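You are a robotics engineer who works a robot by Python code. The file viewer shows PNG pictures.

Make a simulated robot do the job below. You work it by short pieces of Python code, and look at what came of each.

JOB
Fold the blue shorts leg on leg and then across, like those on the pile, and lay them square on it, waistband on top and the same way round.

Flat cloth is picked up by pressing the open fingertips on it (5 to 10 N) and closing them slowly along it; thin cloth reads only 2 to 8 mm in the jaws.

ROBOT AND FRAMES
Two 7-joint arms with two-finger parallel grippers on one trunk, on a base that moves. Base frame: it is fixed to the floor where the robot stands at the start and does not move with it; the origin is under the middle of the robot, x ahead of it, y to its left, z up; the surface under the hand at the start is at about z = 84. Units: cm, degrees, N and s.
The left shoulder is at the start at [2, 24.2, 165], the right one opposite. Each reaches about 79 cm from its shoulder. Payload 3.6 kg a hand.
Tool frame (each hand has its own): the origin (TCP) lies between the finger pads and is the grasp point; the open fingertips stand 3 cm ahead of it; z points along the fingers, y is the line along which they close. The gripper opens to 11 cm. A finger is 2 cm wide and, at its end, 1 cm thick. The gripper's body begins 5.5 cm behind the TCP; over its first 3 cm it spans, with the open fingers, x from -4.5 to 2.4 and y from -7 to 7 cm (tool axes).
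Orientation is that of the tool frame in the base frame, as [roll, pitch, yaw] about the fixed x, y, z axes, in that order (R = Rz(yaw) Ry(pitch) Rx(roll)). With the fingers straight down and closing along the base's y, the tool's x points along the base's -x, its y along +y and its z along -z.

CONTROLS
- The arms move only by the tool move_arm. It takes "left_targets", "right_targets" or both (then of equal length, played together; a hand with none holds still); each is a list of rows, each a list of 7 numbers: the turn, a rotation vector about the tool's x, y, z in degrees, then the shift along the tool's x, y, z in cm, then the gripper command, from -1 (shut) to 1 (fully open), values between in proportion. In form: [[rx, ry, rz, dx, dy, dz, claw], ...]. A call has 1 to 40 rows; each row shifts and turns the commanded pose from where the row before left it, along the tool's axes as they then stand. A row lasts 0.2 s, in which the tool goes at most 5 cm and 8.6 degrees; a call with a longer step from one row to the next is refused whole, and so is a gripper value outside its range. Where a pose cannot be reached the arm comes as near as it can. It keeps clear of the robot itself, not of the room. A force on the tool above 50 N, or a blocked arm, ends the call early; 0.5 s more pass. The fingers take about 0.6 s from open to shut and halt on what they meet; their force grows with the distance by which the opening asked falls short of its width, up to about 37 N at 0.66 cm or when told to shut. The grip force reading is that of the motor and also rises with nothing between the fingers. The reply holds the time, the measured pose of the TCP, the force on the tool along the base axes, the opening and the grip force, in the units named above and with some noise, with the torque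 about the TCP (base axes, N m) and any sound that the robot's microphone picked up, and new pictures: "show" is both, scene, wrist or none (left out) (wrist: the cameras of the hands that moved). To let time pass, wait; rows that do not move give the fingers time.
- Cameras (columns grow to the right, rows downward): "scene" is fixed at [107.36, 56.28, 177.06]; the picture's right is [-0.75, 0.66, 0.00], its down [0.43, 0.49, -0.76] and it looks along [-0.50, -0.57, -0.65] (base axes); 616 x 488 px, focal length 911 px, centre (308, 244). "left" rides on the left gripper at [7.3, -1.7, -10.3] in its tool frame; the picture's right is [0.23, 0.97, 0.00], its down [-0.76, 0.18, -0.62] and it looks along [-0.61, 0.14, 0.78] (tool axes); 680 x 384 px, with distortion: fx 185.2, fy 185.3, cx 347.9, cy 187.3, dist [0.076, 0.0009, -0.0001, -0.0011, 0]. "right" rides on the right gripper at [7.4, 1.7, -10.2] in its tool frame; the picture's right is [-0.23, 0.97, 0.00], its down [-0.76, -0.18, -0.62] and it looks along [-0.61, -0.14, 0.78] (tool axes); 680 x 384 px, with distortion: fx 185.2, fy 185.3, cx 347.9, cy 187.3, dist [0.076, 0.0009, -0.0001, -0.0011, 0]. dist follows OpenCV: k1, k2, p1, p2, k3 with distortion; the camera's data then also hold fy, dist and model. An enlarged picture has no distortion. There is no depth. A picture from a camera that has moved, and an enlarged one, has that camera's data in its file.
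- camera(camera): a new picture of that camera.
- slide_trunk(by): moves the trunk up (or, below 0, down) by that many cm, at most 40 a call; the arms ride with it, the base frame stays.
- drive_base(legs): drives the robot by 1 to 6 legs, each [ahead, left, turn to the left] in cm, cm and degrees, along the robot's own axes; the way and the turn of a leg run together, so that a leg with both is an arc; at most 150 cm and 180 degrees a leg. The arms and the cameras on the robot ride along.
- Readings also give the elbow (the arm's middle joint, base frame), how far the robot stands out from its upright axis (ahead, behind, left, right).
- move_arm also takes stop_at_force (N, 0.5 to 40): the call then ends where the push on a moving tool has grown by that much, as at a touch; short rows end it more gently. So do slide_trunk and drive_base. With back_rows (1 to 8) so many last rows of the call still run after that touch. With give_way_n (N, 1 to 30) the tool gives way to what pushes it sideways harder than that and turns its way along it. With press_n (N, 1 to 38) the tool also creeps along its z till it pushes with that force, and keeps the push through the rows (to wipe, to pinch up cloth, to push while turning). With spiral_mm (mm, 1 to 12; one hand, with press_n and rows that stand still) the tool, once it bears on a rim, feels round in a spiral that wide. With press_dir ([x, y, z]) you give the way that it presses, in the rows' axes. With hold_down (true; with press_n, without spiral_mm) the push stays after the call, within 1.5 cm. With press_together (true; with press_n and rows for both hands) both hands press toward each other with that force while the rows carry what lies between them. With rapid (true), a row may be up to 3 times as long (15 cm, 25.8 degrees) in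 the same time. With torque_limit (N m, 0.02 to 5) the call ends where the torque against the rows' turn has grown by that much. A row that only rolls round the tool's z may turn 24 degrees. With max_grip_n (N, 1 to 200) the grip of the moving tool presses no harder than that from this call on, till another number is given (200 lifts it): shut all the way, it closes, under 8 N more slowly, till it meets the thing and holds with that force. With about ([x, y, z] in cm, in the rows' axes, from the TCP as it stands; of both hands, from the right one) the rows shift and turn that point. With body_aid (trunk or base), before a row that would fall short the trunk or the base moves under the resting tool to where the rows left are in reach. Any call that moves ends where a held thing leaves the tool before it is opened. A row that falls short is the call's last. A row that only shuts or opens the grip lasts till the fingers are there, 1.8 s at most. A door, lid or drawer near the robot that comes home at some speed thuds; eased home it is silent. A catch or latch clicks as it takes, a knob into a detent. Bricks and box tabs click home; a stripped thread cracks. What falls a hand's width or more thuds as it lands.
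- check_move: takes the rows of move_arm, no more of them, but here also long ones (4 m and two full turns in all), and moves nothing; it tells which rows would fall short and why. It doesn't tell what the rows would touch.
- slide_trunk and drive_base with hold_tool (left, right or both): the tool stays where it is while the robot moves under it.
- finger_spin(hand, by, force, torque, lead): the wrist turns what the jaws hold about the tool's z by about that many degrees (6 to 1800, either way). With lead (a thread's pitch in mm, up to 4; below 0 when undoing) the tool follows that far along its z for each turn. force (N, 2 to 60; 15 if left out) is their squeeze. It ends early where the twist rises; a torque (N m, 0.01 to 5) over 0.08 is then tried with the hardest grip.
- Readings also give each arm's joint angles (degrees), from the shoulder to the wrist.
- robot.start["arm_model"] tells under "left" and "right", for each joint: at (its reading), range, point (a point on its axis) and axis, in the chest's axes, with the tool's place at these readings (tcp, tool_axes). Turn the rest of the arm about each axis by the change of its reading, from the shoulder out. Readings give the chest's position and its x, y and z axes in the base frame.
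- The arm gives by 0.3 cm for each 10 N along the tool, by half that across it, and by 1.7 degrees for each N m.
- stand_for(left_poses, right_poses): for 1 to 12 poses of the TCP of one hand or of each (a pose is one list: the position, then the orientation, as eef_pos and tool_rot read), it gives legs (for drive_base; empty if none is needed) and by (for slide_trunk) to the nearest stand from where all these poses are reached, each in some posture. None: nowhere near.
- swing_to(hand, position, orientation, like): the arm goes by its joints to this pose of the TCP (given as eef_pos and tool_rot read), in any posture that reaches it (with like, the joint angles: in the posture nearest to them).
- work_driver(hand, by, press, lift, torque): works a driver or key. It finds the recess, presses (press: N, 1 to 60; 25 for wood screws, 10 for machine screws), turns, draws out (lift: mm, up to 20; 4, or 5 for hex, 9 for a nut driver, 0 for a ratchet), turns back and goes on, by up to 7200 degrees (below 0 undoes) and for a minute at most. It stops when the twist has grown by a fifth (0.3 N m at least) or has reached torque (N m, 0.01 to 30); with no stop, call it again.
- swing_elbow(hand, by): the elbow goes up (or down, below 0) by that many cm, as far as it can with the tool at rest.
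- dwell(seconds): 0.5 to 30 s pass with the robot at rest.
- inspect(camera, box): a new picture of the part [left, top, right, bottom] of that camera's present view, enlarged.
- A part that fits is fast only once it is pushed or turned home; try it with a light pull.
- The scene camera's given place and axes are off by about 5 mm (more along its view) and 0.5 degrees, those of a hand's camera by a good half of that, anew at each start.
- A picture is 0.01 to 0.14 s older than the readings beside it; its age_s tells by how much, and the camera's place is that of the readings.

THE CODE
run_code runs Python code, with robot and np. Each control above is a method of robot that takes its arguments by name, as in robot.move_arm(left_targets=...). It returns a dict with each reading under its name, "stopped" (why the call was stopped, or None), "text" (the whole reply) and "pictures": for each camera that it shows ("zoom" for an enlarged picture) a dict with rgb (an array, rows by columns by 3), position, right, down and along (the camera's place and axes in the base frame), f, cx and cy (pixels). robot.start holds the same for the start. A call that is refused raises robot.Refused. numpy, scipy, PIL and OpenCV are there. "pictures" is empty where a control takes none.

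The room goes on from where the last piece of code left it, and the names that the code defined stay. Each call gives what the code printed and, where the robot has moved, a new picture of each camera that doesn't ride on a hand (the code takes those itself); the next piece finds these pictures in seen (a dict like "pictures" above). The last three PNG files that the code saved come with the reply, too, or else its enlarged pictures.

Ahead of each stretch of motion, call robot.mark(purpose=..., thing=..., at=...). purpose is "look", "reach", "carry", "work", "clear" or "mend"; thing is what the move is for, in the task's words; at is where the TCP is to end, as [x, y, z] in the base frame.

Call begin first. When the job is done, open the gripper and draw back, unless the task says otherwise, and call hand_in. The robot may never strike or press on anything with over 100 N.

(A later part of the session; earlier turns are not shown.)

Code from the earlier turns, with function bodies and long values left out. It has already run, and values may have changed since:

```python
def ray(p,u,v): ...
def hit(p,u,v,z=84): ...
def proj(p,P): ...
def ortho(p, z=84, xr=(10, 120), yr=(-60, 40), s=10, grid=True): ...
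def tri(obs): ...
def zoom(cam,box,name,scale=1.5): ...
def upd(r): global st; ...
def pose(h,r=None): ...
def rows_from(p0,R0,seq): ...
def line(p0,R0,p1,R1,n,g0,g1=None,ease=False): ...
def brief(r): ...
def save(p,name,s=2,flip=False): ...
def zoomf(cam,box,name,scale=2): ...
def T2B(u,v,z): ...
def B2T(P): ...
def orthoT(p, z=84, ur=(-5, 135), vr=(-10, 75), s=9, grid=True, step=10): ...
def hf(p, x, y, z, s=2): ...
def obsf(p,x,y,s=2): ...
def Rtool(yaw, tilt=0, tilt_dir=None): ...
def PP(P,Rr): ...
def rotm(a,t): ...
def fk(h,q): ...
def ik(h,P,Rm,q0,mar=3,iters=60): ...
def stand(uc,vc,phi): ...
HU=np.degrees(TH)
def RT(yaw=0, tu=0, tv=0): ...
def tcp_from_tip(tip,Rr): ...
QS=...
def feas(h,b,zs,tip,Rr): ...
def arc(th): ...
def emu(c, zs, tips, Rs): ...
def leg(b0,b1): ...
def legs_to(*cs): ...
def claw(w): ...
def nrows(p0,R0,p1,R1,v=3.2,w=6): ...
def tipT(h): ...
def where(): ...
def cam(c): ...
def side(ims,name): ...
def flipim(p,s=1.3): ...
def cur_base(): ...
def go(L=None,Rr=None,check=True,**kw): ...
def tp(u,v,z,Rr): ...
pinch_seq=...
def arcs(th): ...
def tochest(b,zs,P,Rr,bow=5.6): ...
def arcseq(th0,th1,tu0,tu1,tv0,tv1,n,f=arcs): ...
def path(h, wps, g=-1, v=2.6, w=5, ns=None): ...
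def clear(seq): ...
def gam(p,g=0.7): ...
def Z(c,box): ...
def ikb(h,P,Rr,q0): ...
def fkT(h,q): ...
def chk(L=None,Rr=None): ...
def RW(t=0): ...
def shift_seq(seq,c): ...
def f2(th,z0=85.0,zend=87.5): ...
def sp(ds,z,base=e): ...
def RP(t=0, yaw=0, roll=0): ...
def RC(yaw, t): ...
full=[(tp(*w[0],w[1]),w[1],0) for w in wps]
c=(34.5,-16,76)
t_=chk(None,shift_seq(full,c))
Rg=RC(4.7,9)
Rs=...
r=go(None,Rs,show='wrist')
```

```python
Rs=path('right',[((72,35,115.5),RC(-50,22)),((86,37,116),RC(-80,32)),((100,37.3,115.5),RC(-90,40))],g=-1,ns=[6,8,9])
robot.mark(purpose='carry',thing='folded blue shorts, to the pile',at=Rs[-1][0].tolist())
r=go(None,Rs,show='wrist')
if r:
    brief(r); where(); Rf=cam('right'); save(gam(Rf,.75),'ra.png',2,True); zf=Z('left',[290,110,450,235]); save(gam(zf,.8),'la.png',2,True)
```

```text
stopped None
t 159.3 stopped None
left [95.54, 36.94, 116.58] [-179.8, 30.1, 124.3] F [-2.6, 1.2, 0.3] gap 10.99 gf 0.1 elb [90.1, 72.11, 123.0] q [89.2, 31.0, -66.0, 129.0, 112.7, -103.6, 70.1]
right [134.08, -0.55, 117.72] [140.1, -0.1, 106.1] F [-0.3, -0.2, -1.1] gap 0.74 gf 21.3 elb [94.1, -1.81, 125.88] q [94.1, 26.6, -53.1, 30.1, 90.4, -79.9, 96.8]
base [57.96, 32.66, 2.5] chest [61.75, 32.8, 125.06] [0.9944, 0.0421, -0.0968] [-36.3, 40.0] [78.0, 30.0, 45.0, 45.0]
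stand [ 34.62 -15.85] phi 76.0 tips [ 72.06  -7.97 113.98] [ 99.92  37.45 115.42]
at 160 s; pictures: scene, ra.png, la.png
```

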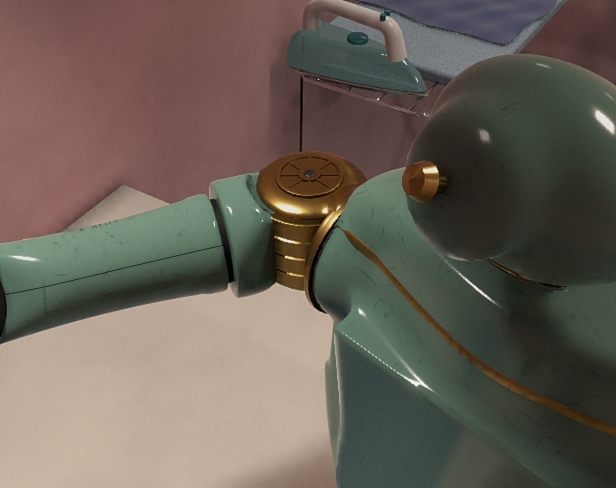

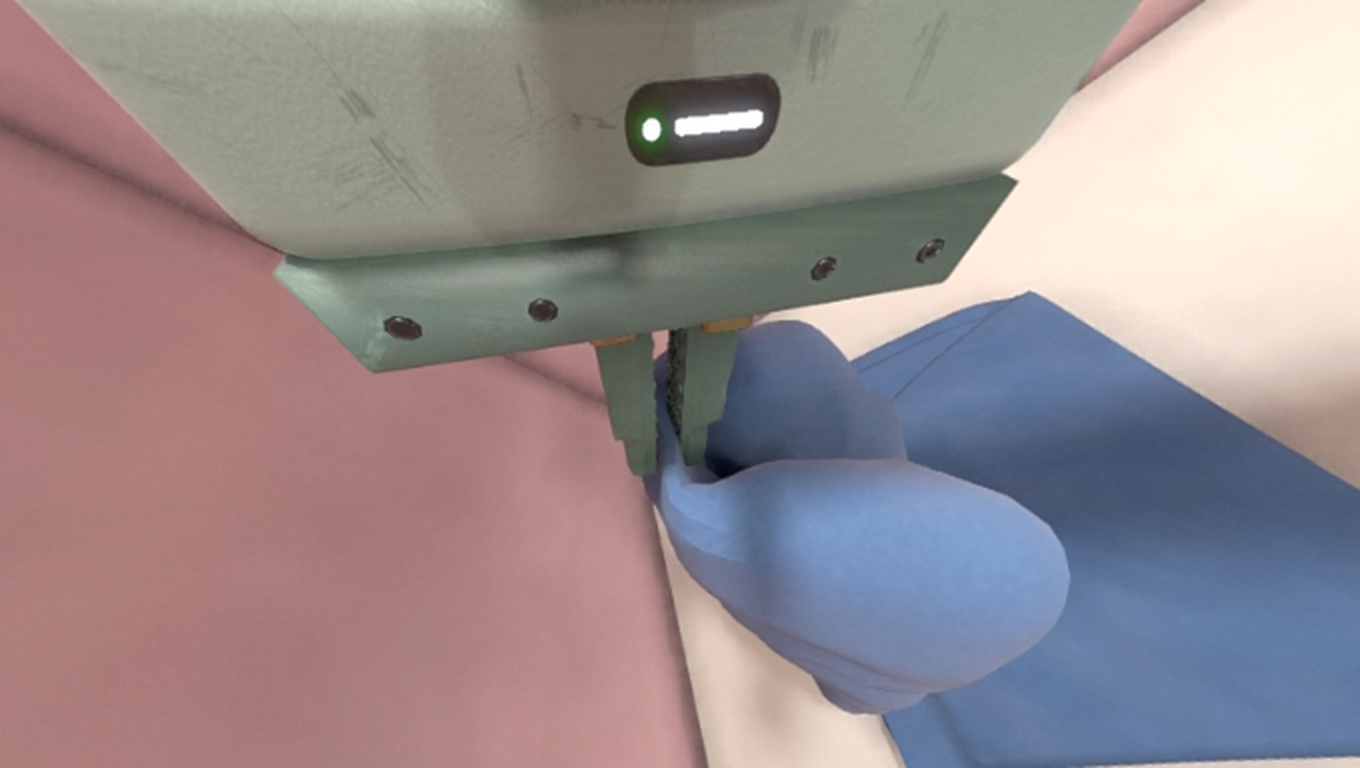

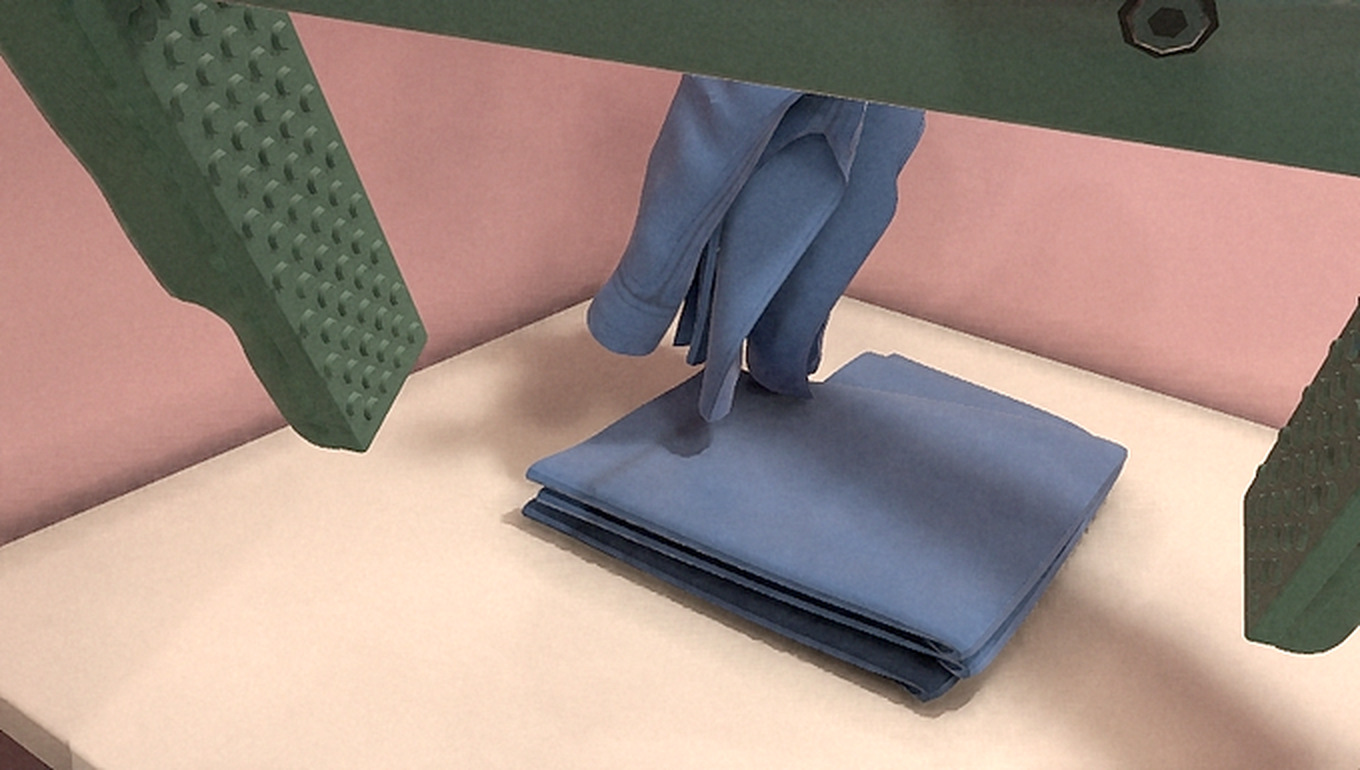

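```python
for nm,(x,y) in [('inner corner',(715,420)),('its shadow',(690,448)),('outer corner',(810,398)),('waist fold',(630,355)),('pile far-front',(528,470)),('pile near-front',(960,645)),('pile near-back',(1127,450)),('pile hem back',(866,352))]:
    print(nm,[hf(zf,x,y,z) [:2] for z in (87.5,89,91,93)])
z2=Z('left',[335,150,395,215]); save(gam(z2,.65),'la.png',2.2,True)
orthoT(gam(Rf,.8),z=88,ur=(70,120),vr=(15,62),s=16,step=5).save('oa.png')
```

```text
inner corner [array([98.96, 34.26]), array([97.53, 31.88]), array([95.64, 28.72]), array([93.74, 25.56])]
its shadow [array([98.18, 30.44]), array([96.79, 28.23]), array([94.94, 25.29]), array([93.09, 22.36])]
outer corner [array([95.91, 40.89]), array([94.62, 38.23]), array([92.9 , 34.68]), array([91.18, 31.13])]
waist fold [array([108.38,  38.03]), array([106.55,  35.49]), array([104.1 ,  32.11]), array([101.65,  28.73])]
pile far-front [array([103.57,  22.64]), array([101.95,  20.78]), array([99.78, 18.29]), array([97.61, 15.81])]
pile near-front [array([78.23, 23.73]), array([77.71, 21.82]), array([77.03, 19.27]), array([76.34, 16.73])]
pile near-back [array([76.78, 48.56]), array([76.33, 45.56]), array([75.73, 41.57]), array([75.13, 37.57])]
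pile hem back [array([96.36, 50.01]), array([95.05, 46.95]), array([93.3 , 42.87]), array([91.56, 38.79])]
at 162 s; pictures: la.png, oa.png
```

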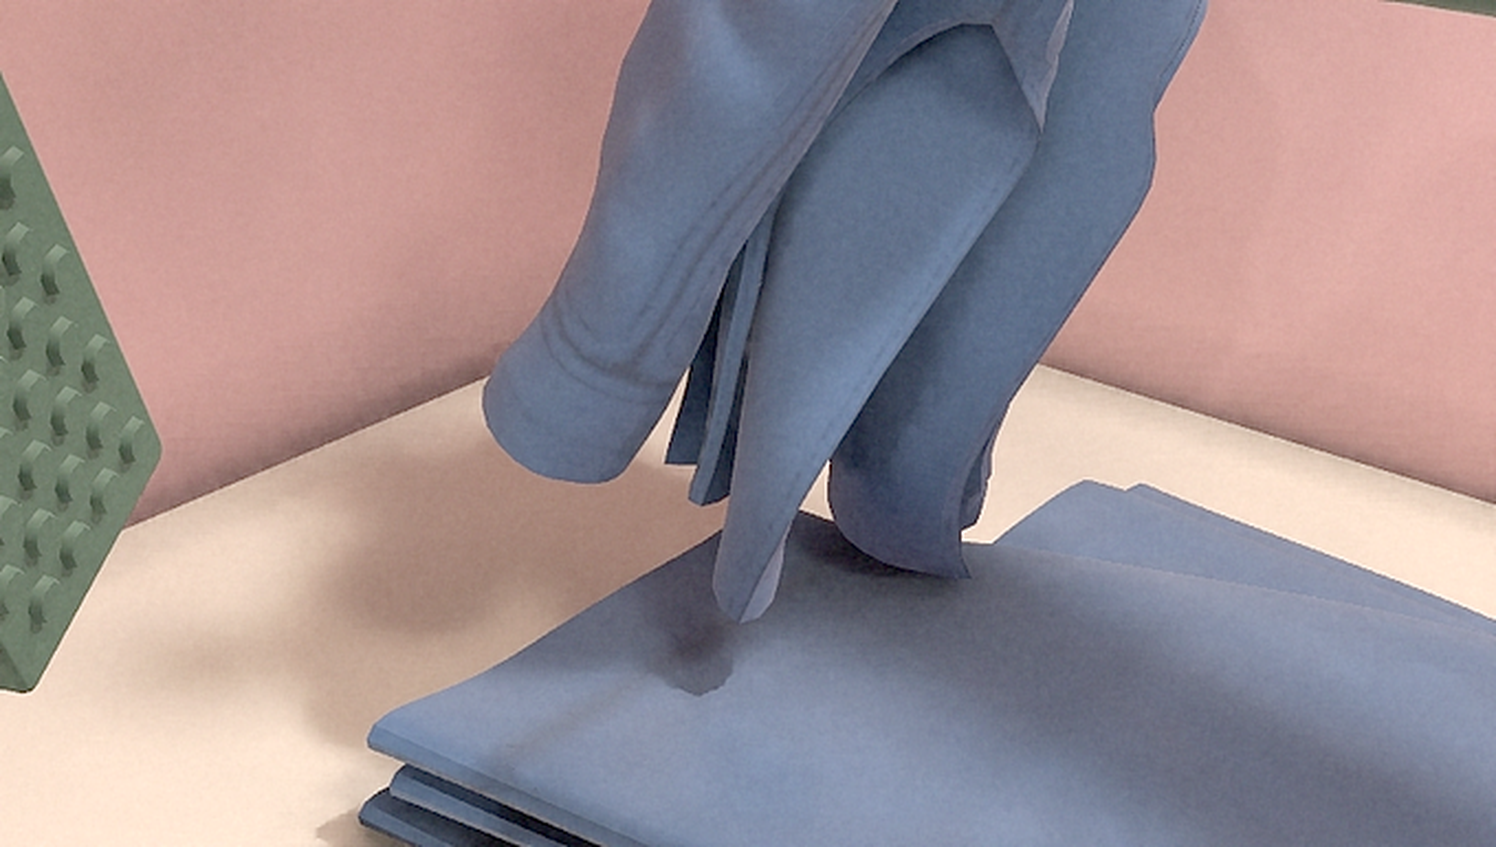

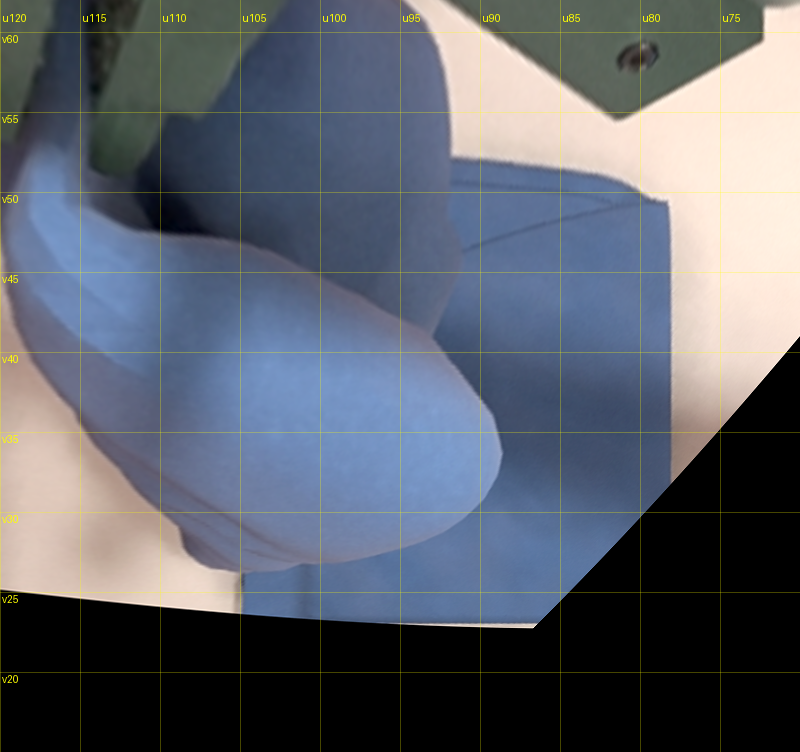

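```python
for yaw,t,P in [(-45,-45,(78,35,117)),(-45,-60,(76,35,117)),(-30,-60,(76,35,117)),(-60,-40,(76,35,117)),(-20,-70,(76,35,117))]:
    Rs=path('right',[((90,37,116),RC(-78,20)),(P,RC(yaw,t))],g=-1,v=2.4,w=5)
    print(yaw,t,len(Rs),chk(None,Rs[:40])[:260])
```

```text
-45 -45 20 every row is in reach
-45 -60 23 every row is in reach
-30 -60 24 every row is in reach
-60 -40 18 every row is in reach
-20 -70 26 every row is in reach
at 162 s; pictures: scene
```

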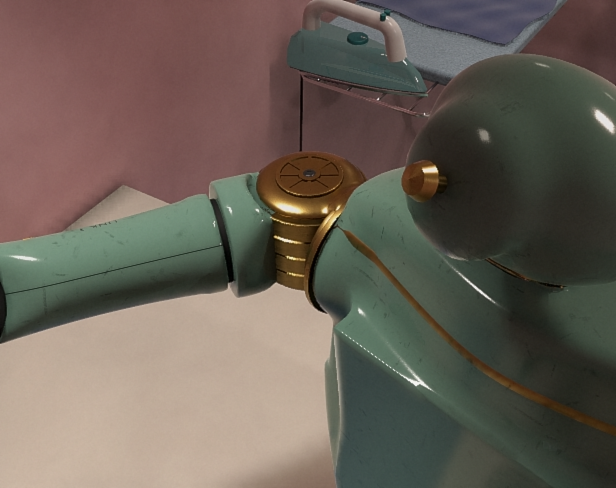

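```python
Rs=path('right',[((90,37,116.5),RC(-78,20)),((78,35,117),RC(-45,-60))],g=-1,v=2.4,w=5)
robot.mark(purpose='mend',thing='folded blue shorts: corners curled under',at=Rs[-1][0].tolist())
r=go(None,Rs)
if r:
    brief(r); where(); Rf=cam('right'); save(gam(Rf,.75),'ra.png',2,True); zf=Z('left',[230,100,420,235]); save(gam(zf,.8),'la.png',2,True)
```

```text
NOT MOVED: right hand would fall short: row 21, 23 (row 21: joint 4, 6 at its end (1 is at the shoulder); short by 0.8 cm and 5.0 degrees; another posture of the arm reaches the last pose; with body_aid the robot looks for a place from which the rows are in reach)
at 162 s; pictures: scene
```

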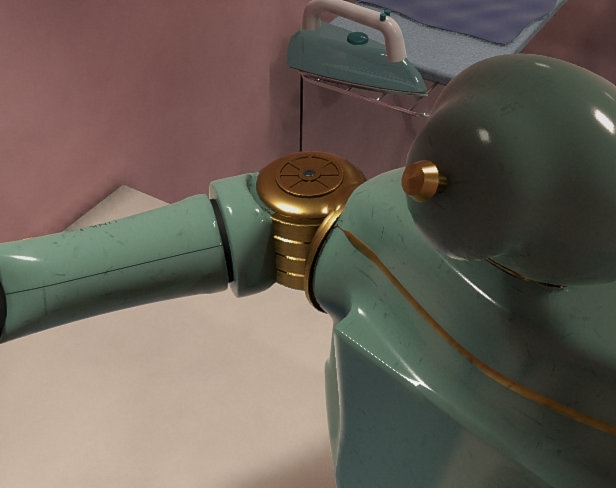

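```python
Rs=path('right',[((90,37,116.5),RC(-78,20)),((77,35,117),RC(-33,-58))],g=-1,v=2.4,w=5)
robot.mark(purpose='mend',thing='folded blue shorts: corners curled under',at=Rs[-1][0].tolist())
r=go(None,Rs)
if r:
    brief(r); where(); Rf=cam('right'); save(gam(Rf,.75),'ra.png',2,True); zf=Z('left',[230,100,420,235]); save(gam(zf,.8),'la.png',2,True)
```

```text
stopped None
t 167.6 stopped None
left [95.56, 36.99, 116.57] [-179.8, 30.1, 124.3] F [-2.2, 1.0, 0.5] gap 10.99 gf 0.0 elb [90.2, 72.0, 122.91] q [89.2, 30.9, -65.7, 129.0, 112.9, -103.9, 70.3]
right [113.98, -1.76, 118.55] [-122.2, 0.0, 163.7] F [-0.2, -1.1, -1.7] gap 0.7 gf 19.3 elb [93.1, 1.8, 136.11] q [121.7, 18.9, -137.1, 63.7, 153.7, -151.1, 106.7]
base [57.96, 32.66, 2.5] chest [61.81, 32.85, 124.94] [0.9943, 0.0421, -0.0977] [-36.3, 40.0] [65.0, 30.0, 45.0, 40.0]
stand [ 34.66 -15.87] phi 76.0 tips [ 72.09  -8.01 113.97] [ 77.    35.06 116.95]
at 168 s; pictures: scene, ra.png, la.png
```

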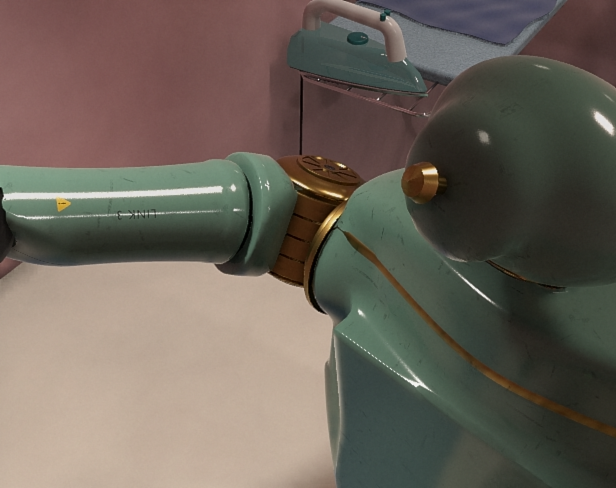

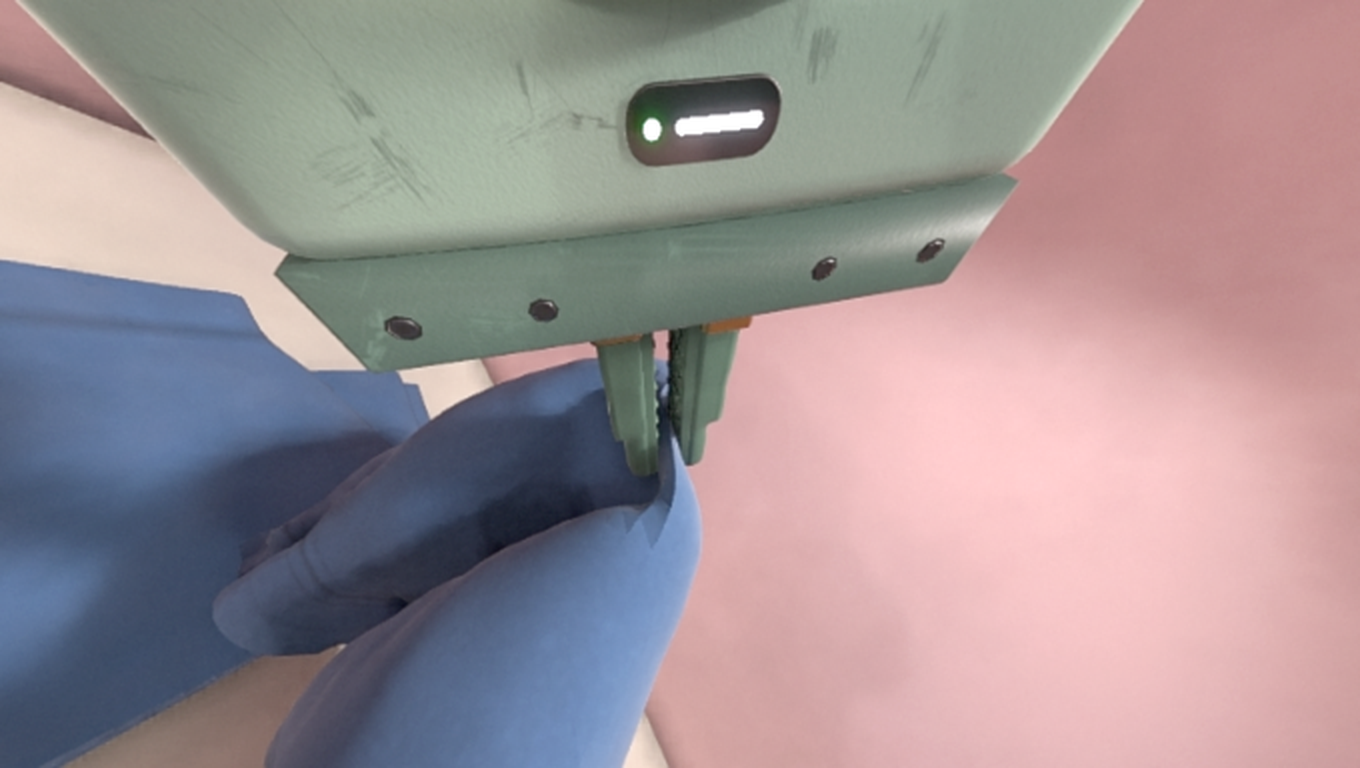

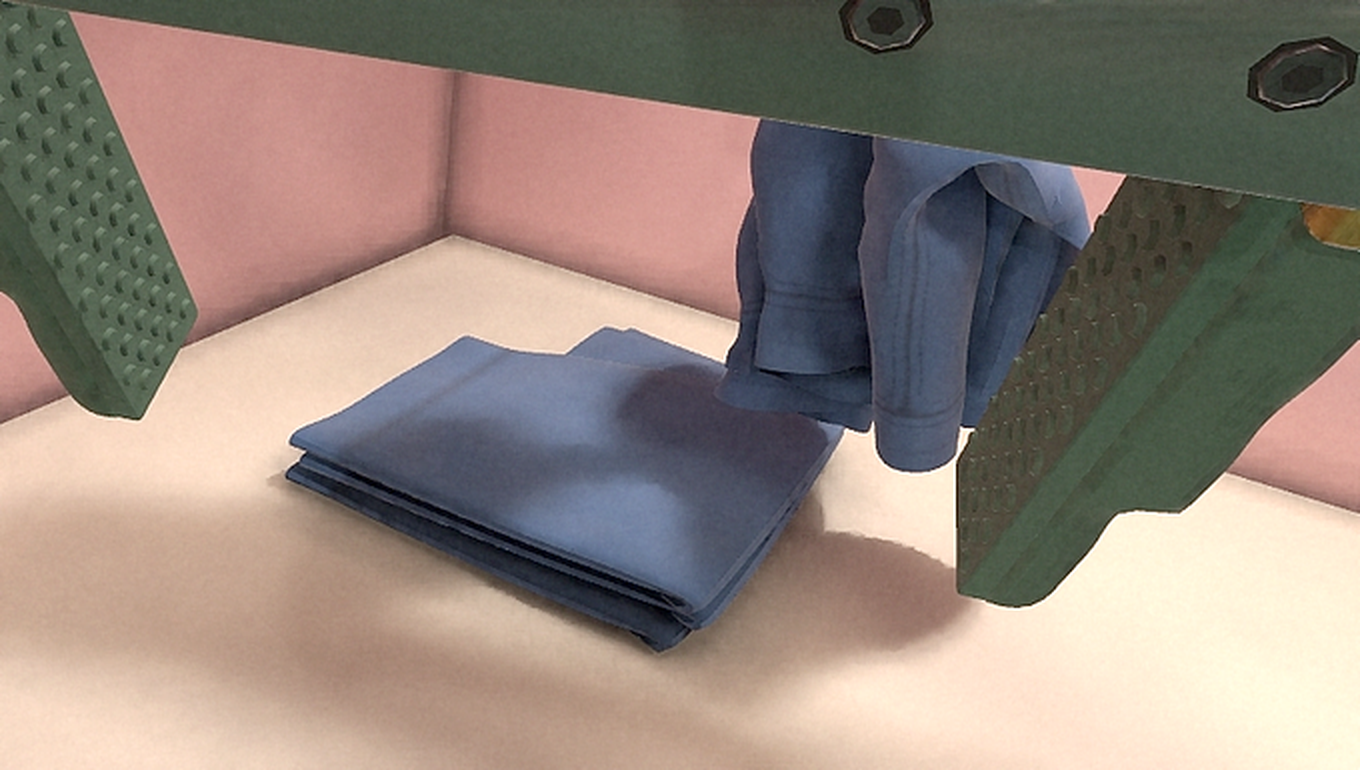

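```python
Rs=path('right',[((82,36.5,117),RC(-75,-5))],g=-1,v=2.4,w=4.5)
robot.mark(purpose='carry',thing='folded blue shorts, to the pile',at=Rs[-1][0].tolist())
r=go(None,Rs)
if r:
    brief(r); where(); Rf=cam('right'); save(gam(Rf,.75),'ra.png',2,True); zf=Z('left',[230,100,420,235]); save(gam(zf,.8),'la.png',2,True)
    full=[(tp(*w[0],w[1]),w[1],0) for w in [((82,36.5,117),RC(-75,-5)),((101,37.3,116),RC(-90,0)),((102.5,37.3,112),RC(-90,3)),((92,37.3,100),RC(-90,15)),((82.5,37.3,89.5),RC(-90,30))]]
    for c in [(37.5,-15,105),(37.5,-15,118),(37.5,-15,128)]:
        print(c,chk(None,shift_seq(full,c))[:250]); print('  left',chk(shift_seq([(*pose('left'),1)],c))[:200])
```

```text
stopped None
t 171.4 stopped None
left [95.55, 36.98, 116.58] [-179.8, 30.1, 124.3] F [-2.5, 1.0, 0.7] gap 10.99 gf 0.0 elb [90.1, 72.02, 122.91] q [88.8, 30.9, -65.8, 129.0, 112.5, -103.8, 70.2]
right [118.74, -4.02, 120.11] [-174.9, 0.3, 121.2] F [-0.2, -0.5, -2.5] gap 0.7 gf 18.5 elb [91.51, -4.3, 134.32] q [117.3, 32.1, -112.3, 40.2, 152.9, -127.9, 112.3]
base [57.96, 32.66, 2.5] chest [61.75, 32.86, 125.15] [0.9945, 0.0421, -0.0961] [-36.3, 40.0] [66.0, 30.0, 45.0, 46.0]
stand [ 34.66 -15.89] phi 76.0 tips [ 72.08  -8.01 113.98] [ 82.05  36.52 117.12]
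(37.5, -15, 105) right hand would fall short: row 1, 2, 3 (row 1: joint 1, 5 at its end (1 is at the shoulder); short by 4.6 cm and 4.0 degrees; another posture of the arm reaches the last pose; with body_aid the robot looks for a place from which the rows are in rea
  left every row is in reach
(37.5, -15, 118) right hand would fall short: row 1, 2 (row 1: joint 1, 5 at its end (1 is at the shoulder); short by 22.1 cm and 18.0 degrees; another posture of the arm reaches the last pose; with body_aid the robot looks for a place from which the rows are in reac
  left every row is in reach
(37.5, -15, 128) right hand would fall short: row 1, 2, 3, 4, 5 (row 1: joint 1, 5 at its end (1 is at the shoulder); short by 34.6 cm and 29.0 degrees; another posture of the arm reaches the last pose; with body_aid the robot looks for a place from which the rows ar
  left every row is in reach
at 172 s; pictures: scene, ra.png, la.png
```

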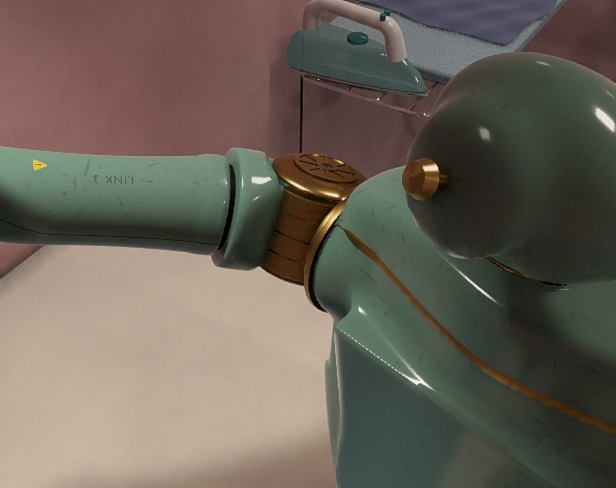

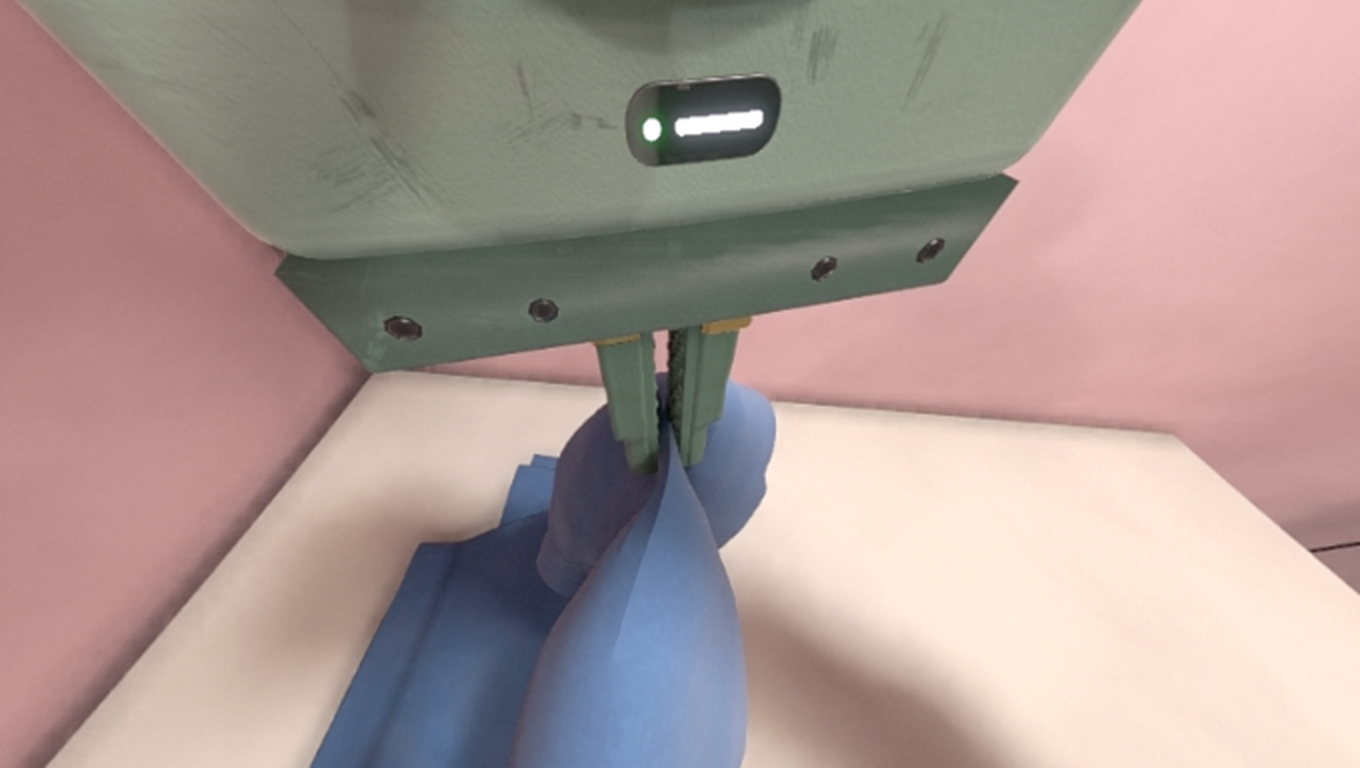

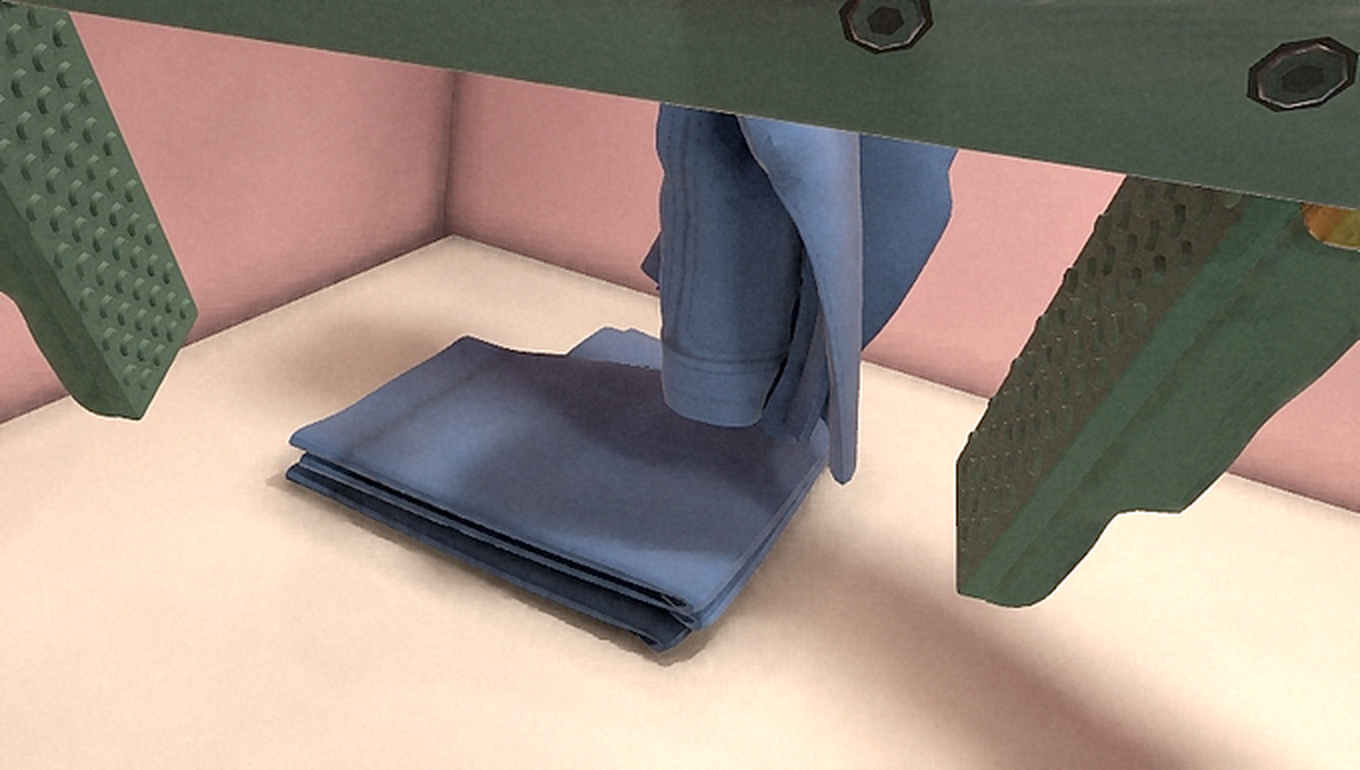

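```python
z1=Z('left',[275,140,345,215]); save(gam(z1,.6),'la.png',2.2,True)
z2=Z('right',[270,60,450,220]); save(gam(z2,.65),'ra.png',2,True)
print(B2T(z2['position']),B2T(z1['position']))
```

```text
[ 82.88  28.59 130.07] [ 66.48 -19.85 121.73]
at 173 s; pictures: la.png, ra.png
```

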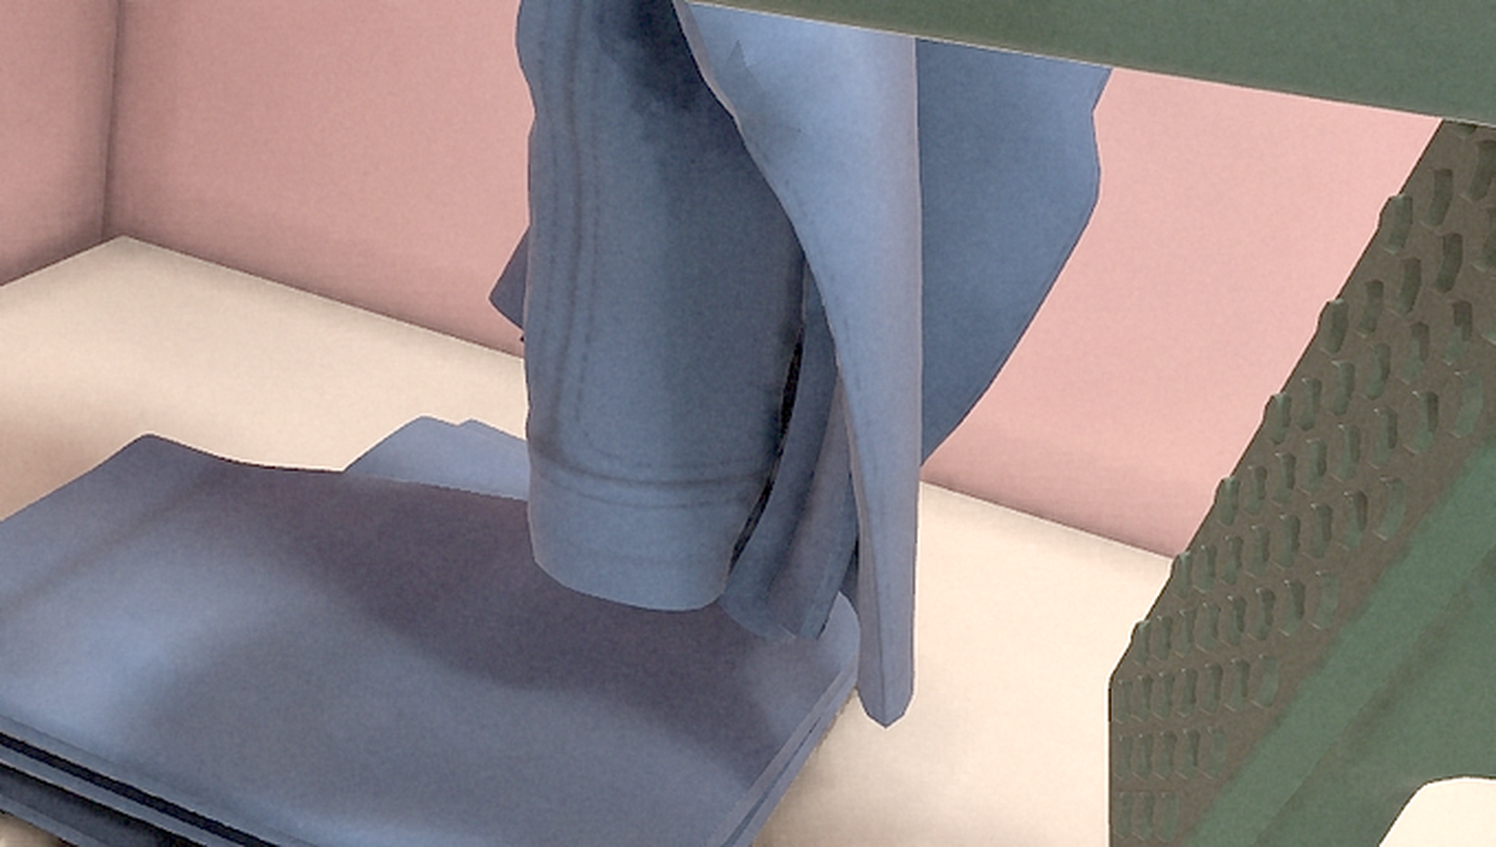

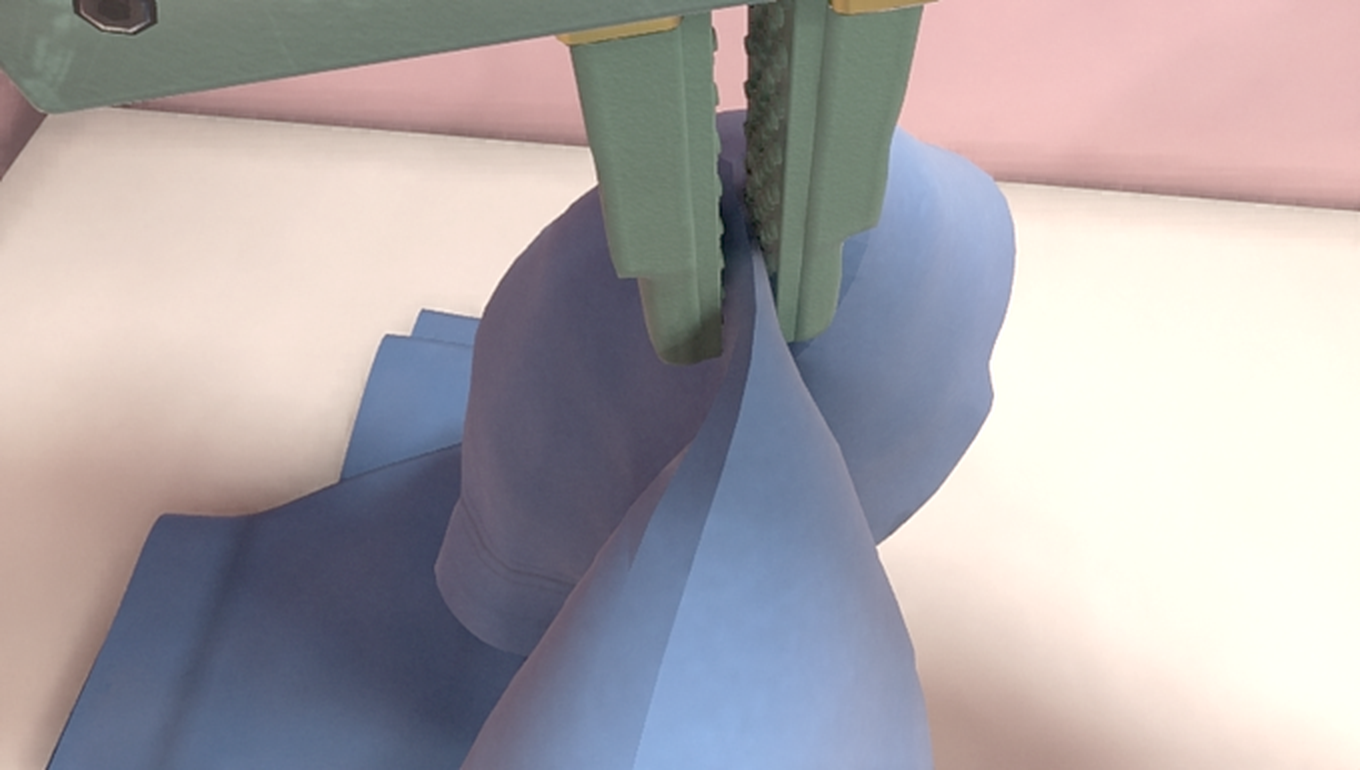

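```python
cB=(32,-16,55); cF=(37.5,-14.8,62)
def sq(wps): return [(tp(*w[0],w[1]),w[1],0) for w in wps]
def ferr(h,c,wps,qs):
    QS[h]=qs; return [round(feas(h,stand(*c),125,T2B(*w[0]),w[1])[1],1) for w in wps]
qr=[[60,20,-40,40,80,-100,90],[74,81,-50,106,149,-126,80],[94,26,-53,30,90,-80,97]]; ql=[[85,-5,-94,84,109,-84,70],[90,0,-80,40,100,-60,60],[60,-10,-60,40,60,-80,40]]
print('set down',ferr('right',cB,[((42,28.5,112),RC(-90,22)),((52,28.5,99),RC(-90,10)),((66,28.5,86),RC(-90,-9))],qr))
print('pick R',ferr('right',cB,[((68,37,85.4),RC(-90,-9)),((62,37,112),RC(-90,10))],qr),'pick L',ferr('left',cB,[((68,18.5,85.4),RC(-90,-9)),((68,18.5,85.4),RT(-90,-9,12)),((62,18.5,112),RT(-90,10,25))],ql))
for c in [(37.5,-14.8,58),cF,(37.5,-14.8,66)]:
  for u in (99,101,102.5):
    print(c,u,'R',ferr('right',c,[((u,46,112),RT(-90,a,b)) for a,b in [(55,20),(62,30),(68,40),(72,50)]],qr),'L',ferr('left',c,[((u,27.3,112),RT(-90,a,b)) for a,b in [(50,45),(55,55),(62,62),(68,68)]],ql))
print('end',ferr('right',cF,[((82,46,89.5),RT(-90,35,0))],qr),ferr('left',cF,[((82,27.3,89.5),RT(-90,a,b)) for a,b in [(35,20),(35,35),(40,45),(45,50)]],ql))
```

```text
set down [np.float64(0.2), np.float64(0.0), np.float64(0.0)]
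pick R [np.float64(0.0), np.float64(0.0)] pick L [np.float64(0.0), np.float64(0.0), np.float64(0.0)]
(37.5, -14.8, 58) 99 R [np.float64(1.1), np.float64(0.0), np.float64(0.0), np.float64(0.0)] L [np.float64(0.0), np.float64(0.0), np.float64(0.0), np.float64(0.0)]
(37.5, -14.8, 58) 101 R [np.float64(2.6), np.float64(1.3), np.float64(0.5), np.float64(0.0)] L [np.float64(0.0), np.float64(0.0), np.float64(0.0), np.float64(0.0)]
(37.5, -14.8, 58) 102.5 R [np.float64(3.8), np.float64(2.5), np.float64(1.7), np.float64(1.3)] L [np.float64(0.0), np.float64(0.0), np.float64(0.0), np.float64(0.0)]
(37.5, -14.8, 62) 99 R [np.float64(0.0), np.float64(0.0), np.float64(0.0), np.float64(0.0)] L [np.float64(0.0), np.float64(0.0), np.float64(0.0), np.float64(0.0)]
(37.5, -14.8, 62) 101 R [np.float64(1.1), np.float64(0.0), np.float64(0.0), np.float64(0.0)] L [np.float64(0.0), np.float64(0.0), np.float64(0.0), np.float64(0.0)]
(37.5, -14.8, 62) 102.5 R [np.float64(2.2), np.float64(1.0), np.float64(0.1), np.float64(0.0)] L [np.float64(0.0), np.float64(0.0), np.float64(0.0), np.float64(0.0)]
(37.5, -14.8, 66) 99 R [np.float64(0.0), np.float64(0.0), np.float64(0.0), np.float64(0.0)] L [np.float64(0.0), np.float64(0.0), np.float64(0.0), np.float64(0.0)]
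(37.5, -14.8, 66) 101 R [np.float64(0.0), np.float64(0.0), np.float64(0.0), np.float64(0.0)] L [np.float64(0.8), np.float64(0.0), np.float64(0.0), np.float64(0.0)]
(37.5, -14.8, 66) 102.5 R [np.float64(0.8), np.float64(0.0), np.float64(0.0), np.float64(0.0)] L [np.float64(1.4), np.float64(0.1), np.float64(0.0), np.float64(0.0)]
end [np.float64(0.0)] [np.float64(3.1), np.float64(0.0), np.float64(0.0), np.float64(0.0)]
at 173 s; pictures: none, as the robot has not moved
```

```python
robot.mark(purpose='mend',thing='folded blue shorts: set down to take them by both corners',at=tp(66,28.5,86,RC(-90,-9)).tolist())
r=upd(robot.drive_base(legs=legs_to((31.5,-16,55)))); print(r['stopped']); where()
Rs=path('right',[((48,34,114),RC(-90,18)),((42.5,29.5,111.5),RC(-90,24))],g=-1,v=2.4,w=4.5)
r=go(None,Rs)
if r:
    brief(r); where(); save(gam(cam('right'),.75),'ra.png',2,True); save(gam(cam('left'),.8),'la.png',2,True)
```

```text
None
stand [ 31.53 -15.99] phi 55.1 tips [ 63.7    4.72 113.97] [ 57.14  49.85 117.09]
stopped None
t 178.0 stopped None
left [91.55, 22.6, 116.6] [-179.8, 30.2, 103.4] F [-2.1, 1.7, 0.5] gap 10.99 gf 0.1 elb [99.01, 57.29, 122.9] q [88.8, 30.9, -65.8, 129.0, 112.5, -103.8, 70.1]
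right [77.33, -8.88, 114.31] [156.1, 0.1, 106.3] F [0.0, 0.2, -2.1] gap 0.7 gf 18.7 elb [44.29, -22.9, 125.21] q [126.0, 92.5, -103.4, 140.2, 124.7, -94.1, 132.7]
base [55.21, 31.97, -18.6] chest [58.49, 30.83, 125.16] [0.9442, -0.315, -0.0959] [-36.5, 39.8] [44.0, 32.0, 45.0, 62.0]
stand [ 31.49 -16.  ] phi 55.1 tips [ 63.64   4.73 114.01] [ 42.42  29.42 111.57]
at 178 s; pictures: scene, ra.png, la.png
```

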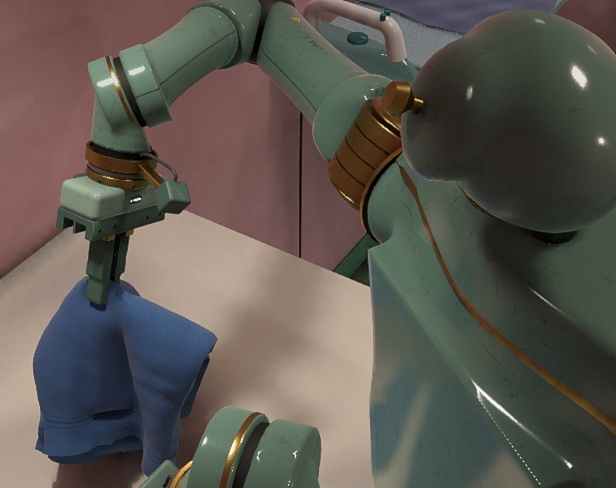

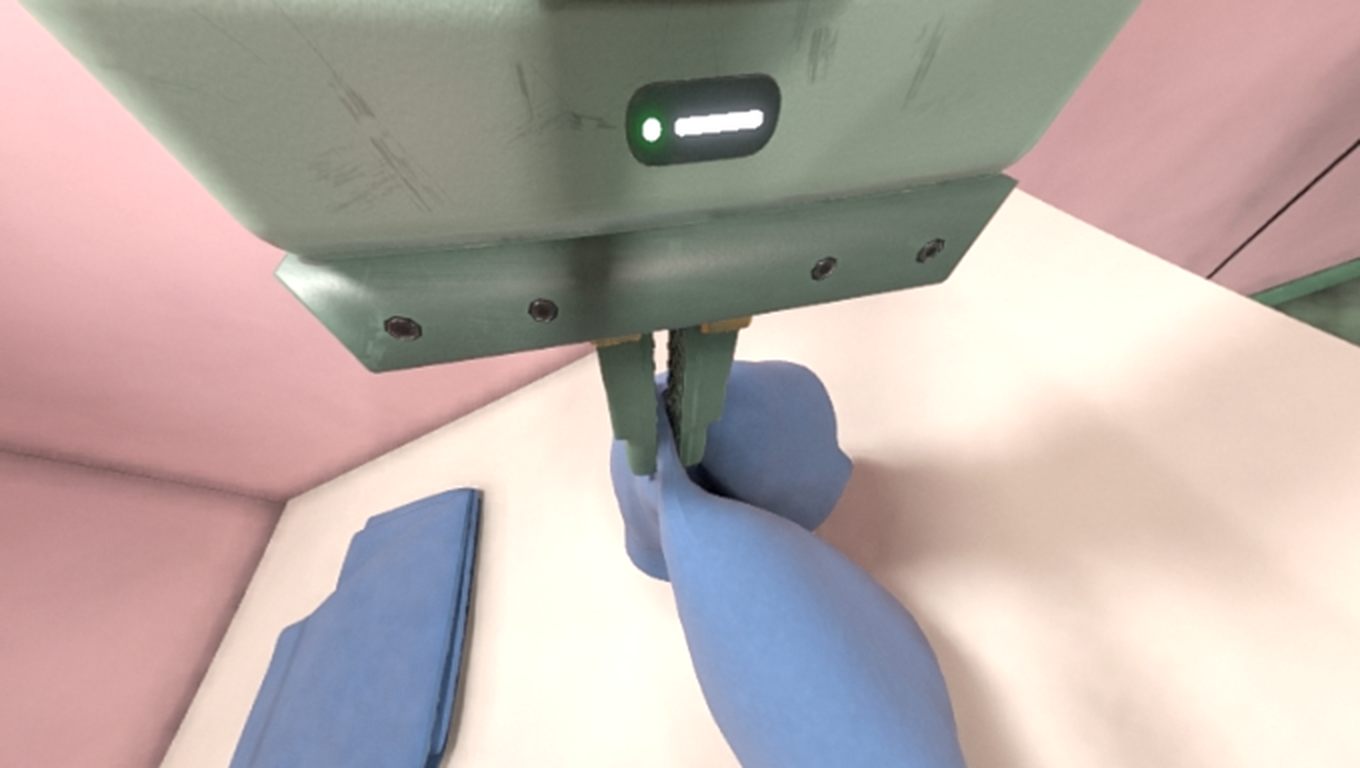

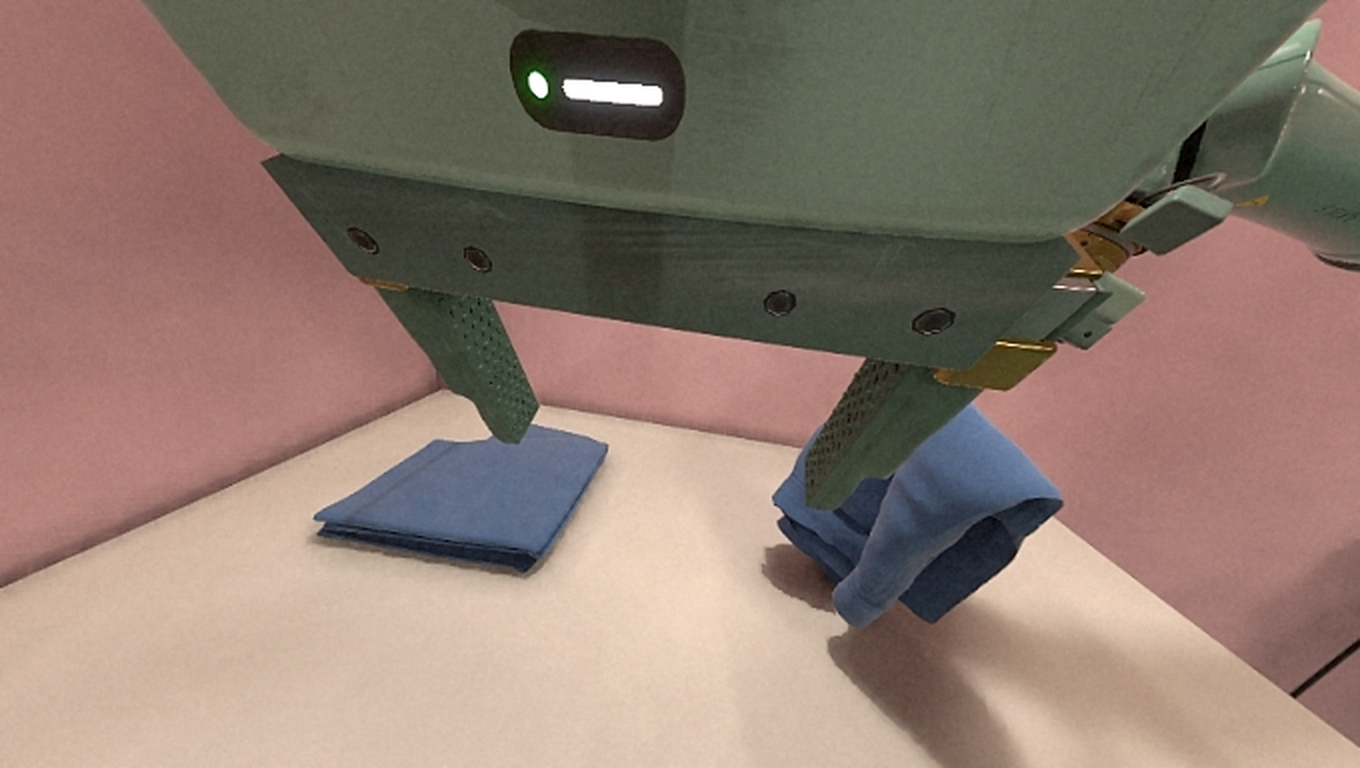

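```python
save(gam(Z('scene',[10,250,250,488]),.7),'sa.png',2)
save(gam(Z('left',[130,50,320,200]),.7),'la.png',2,True)
```

```text
at 180 s; pictures: sa.png, la.png
```

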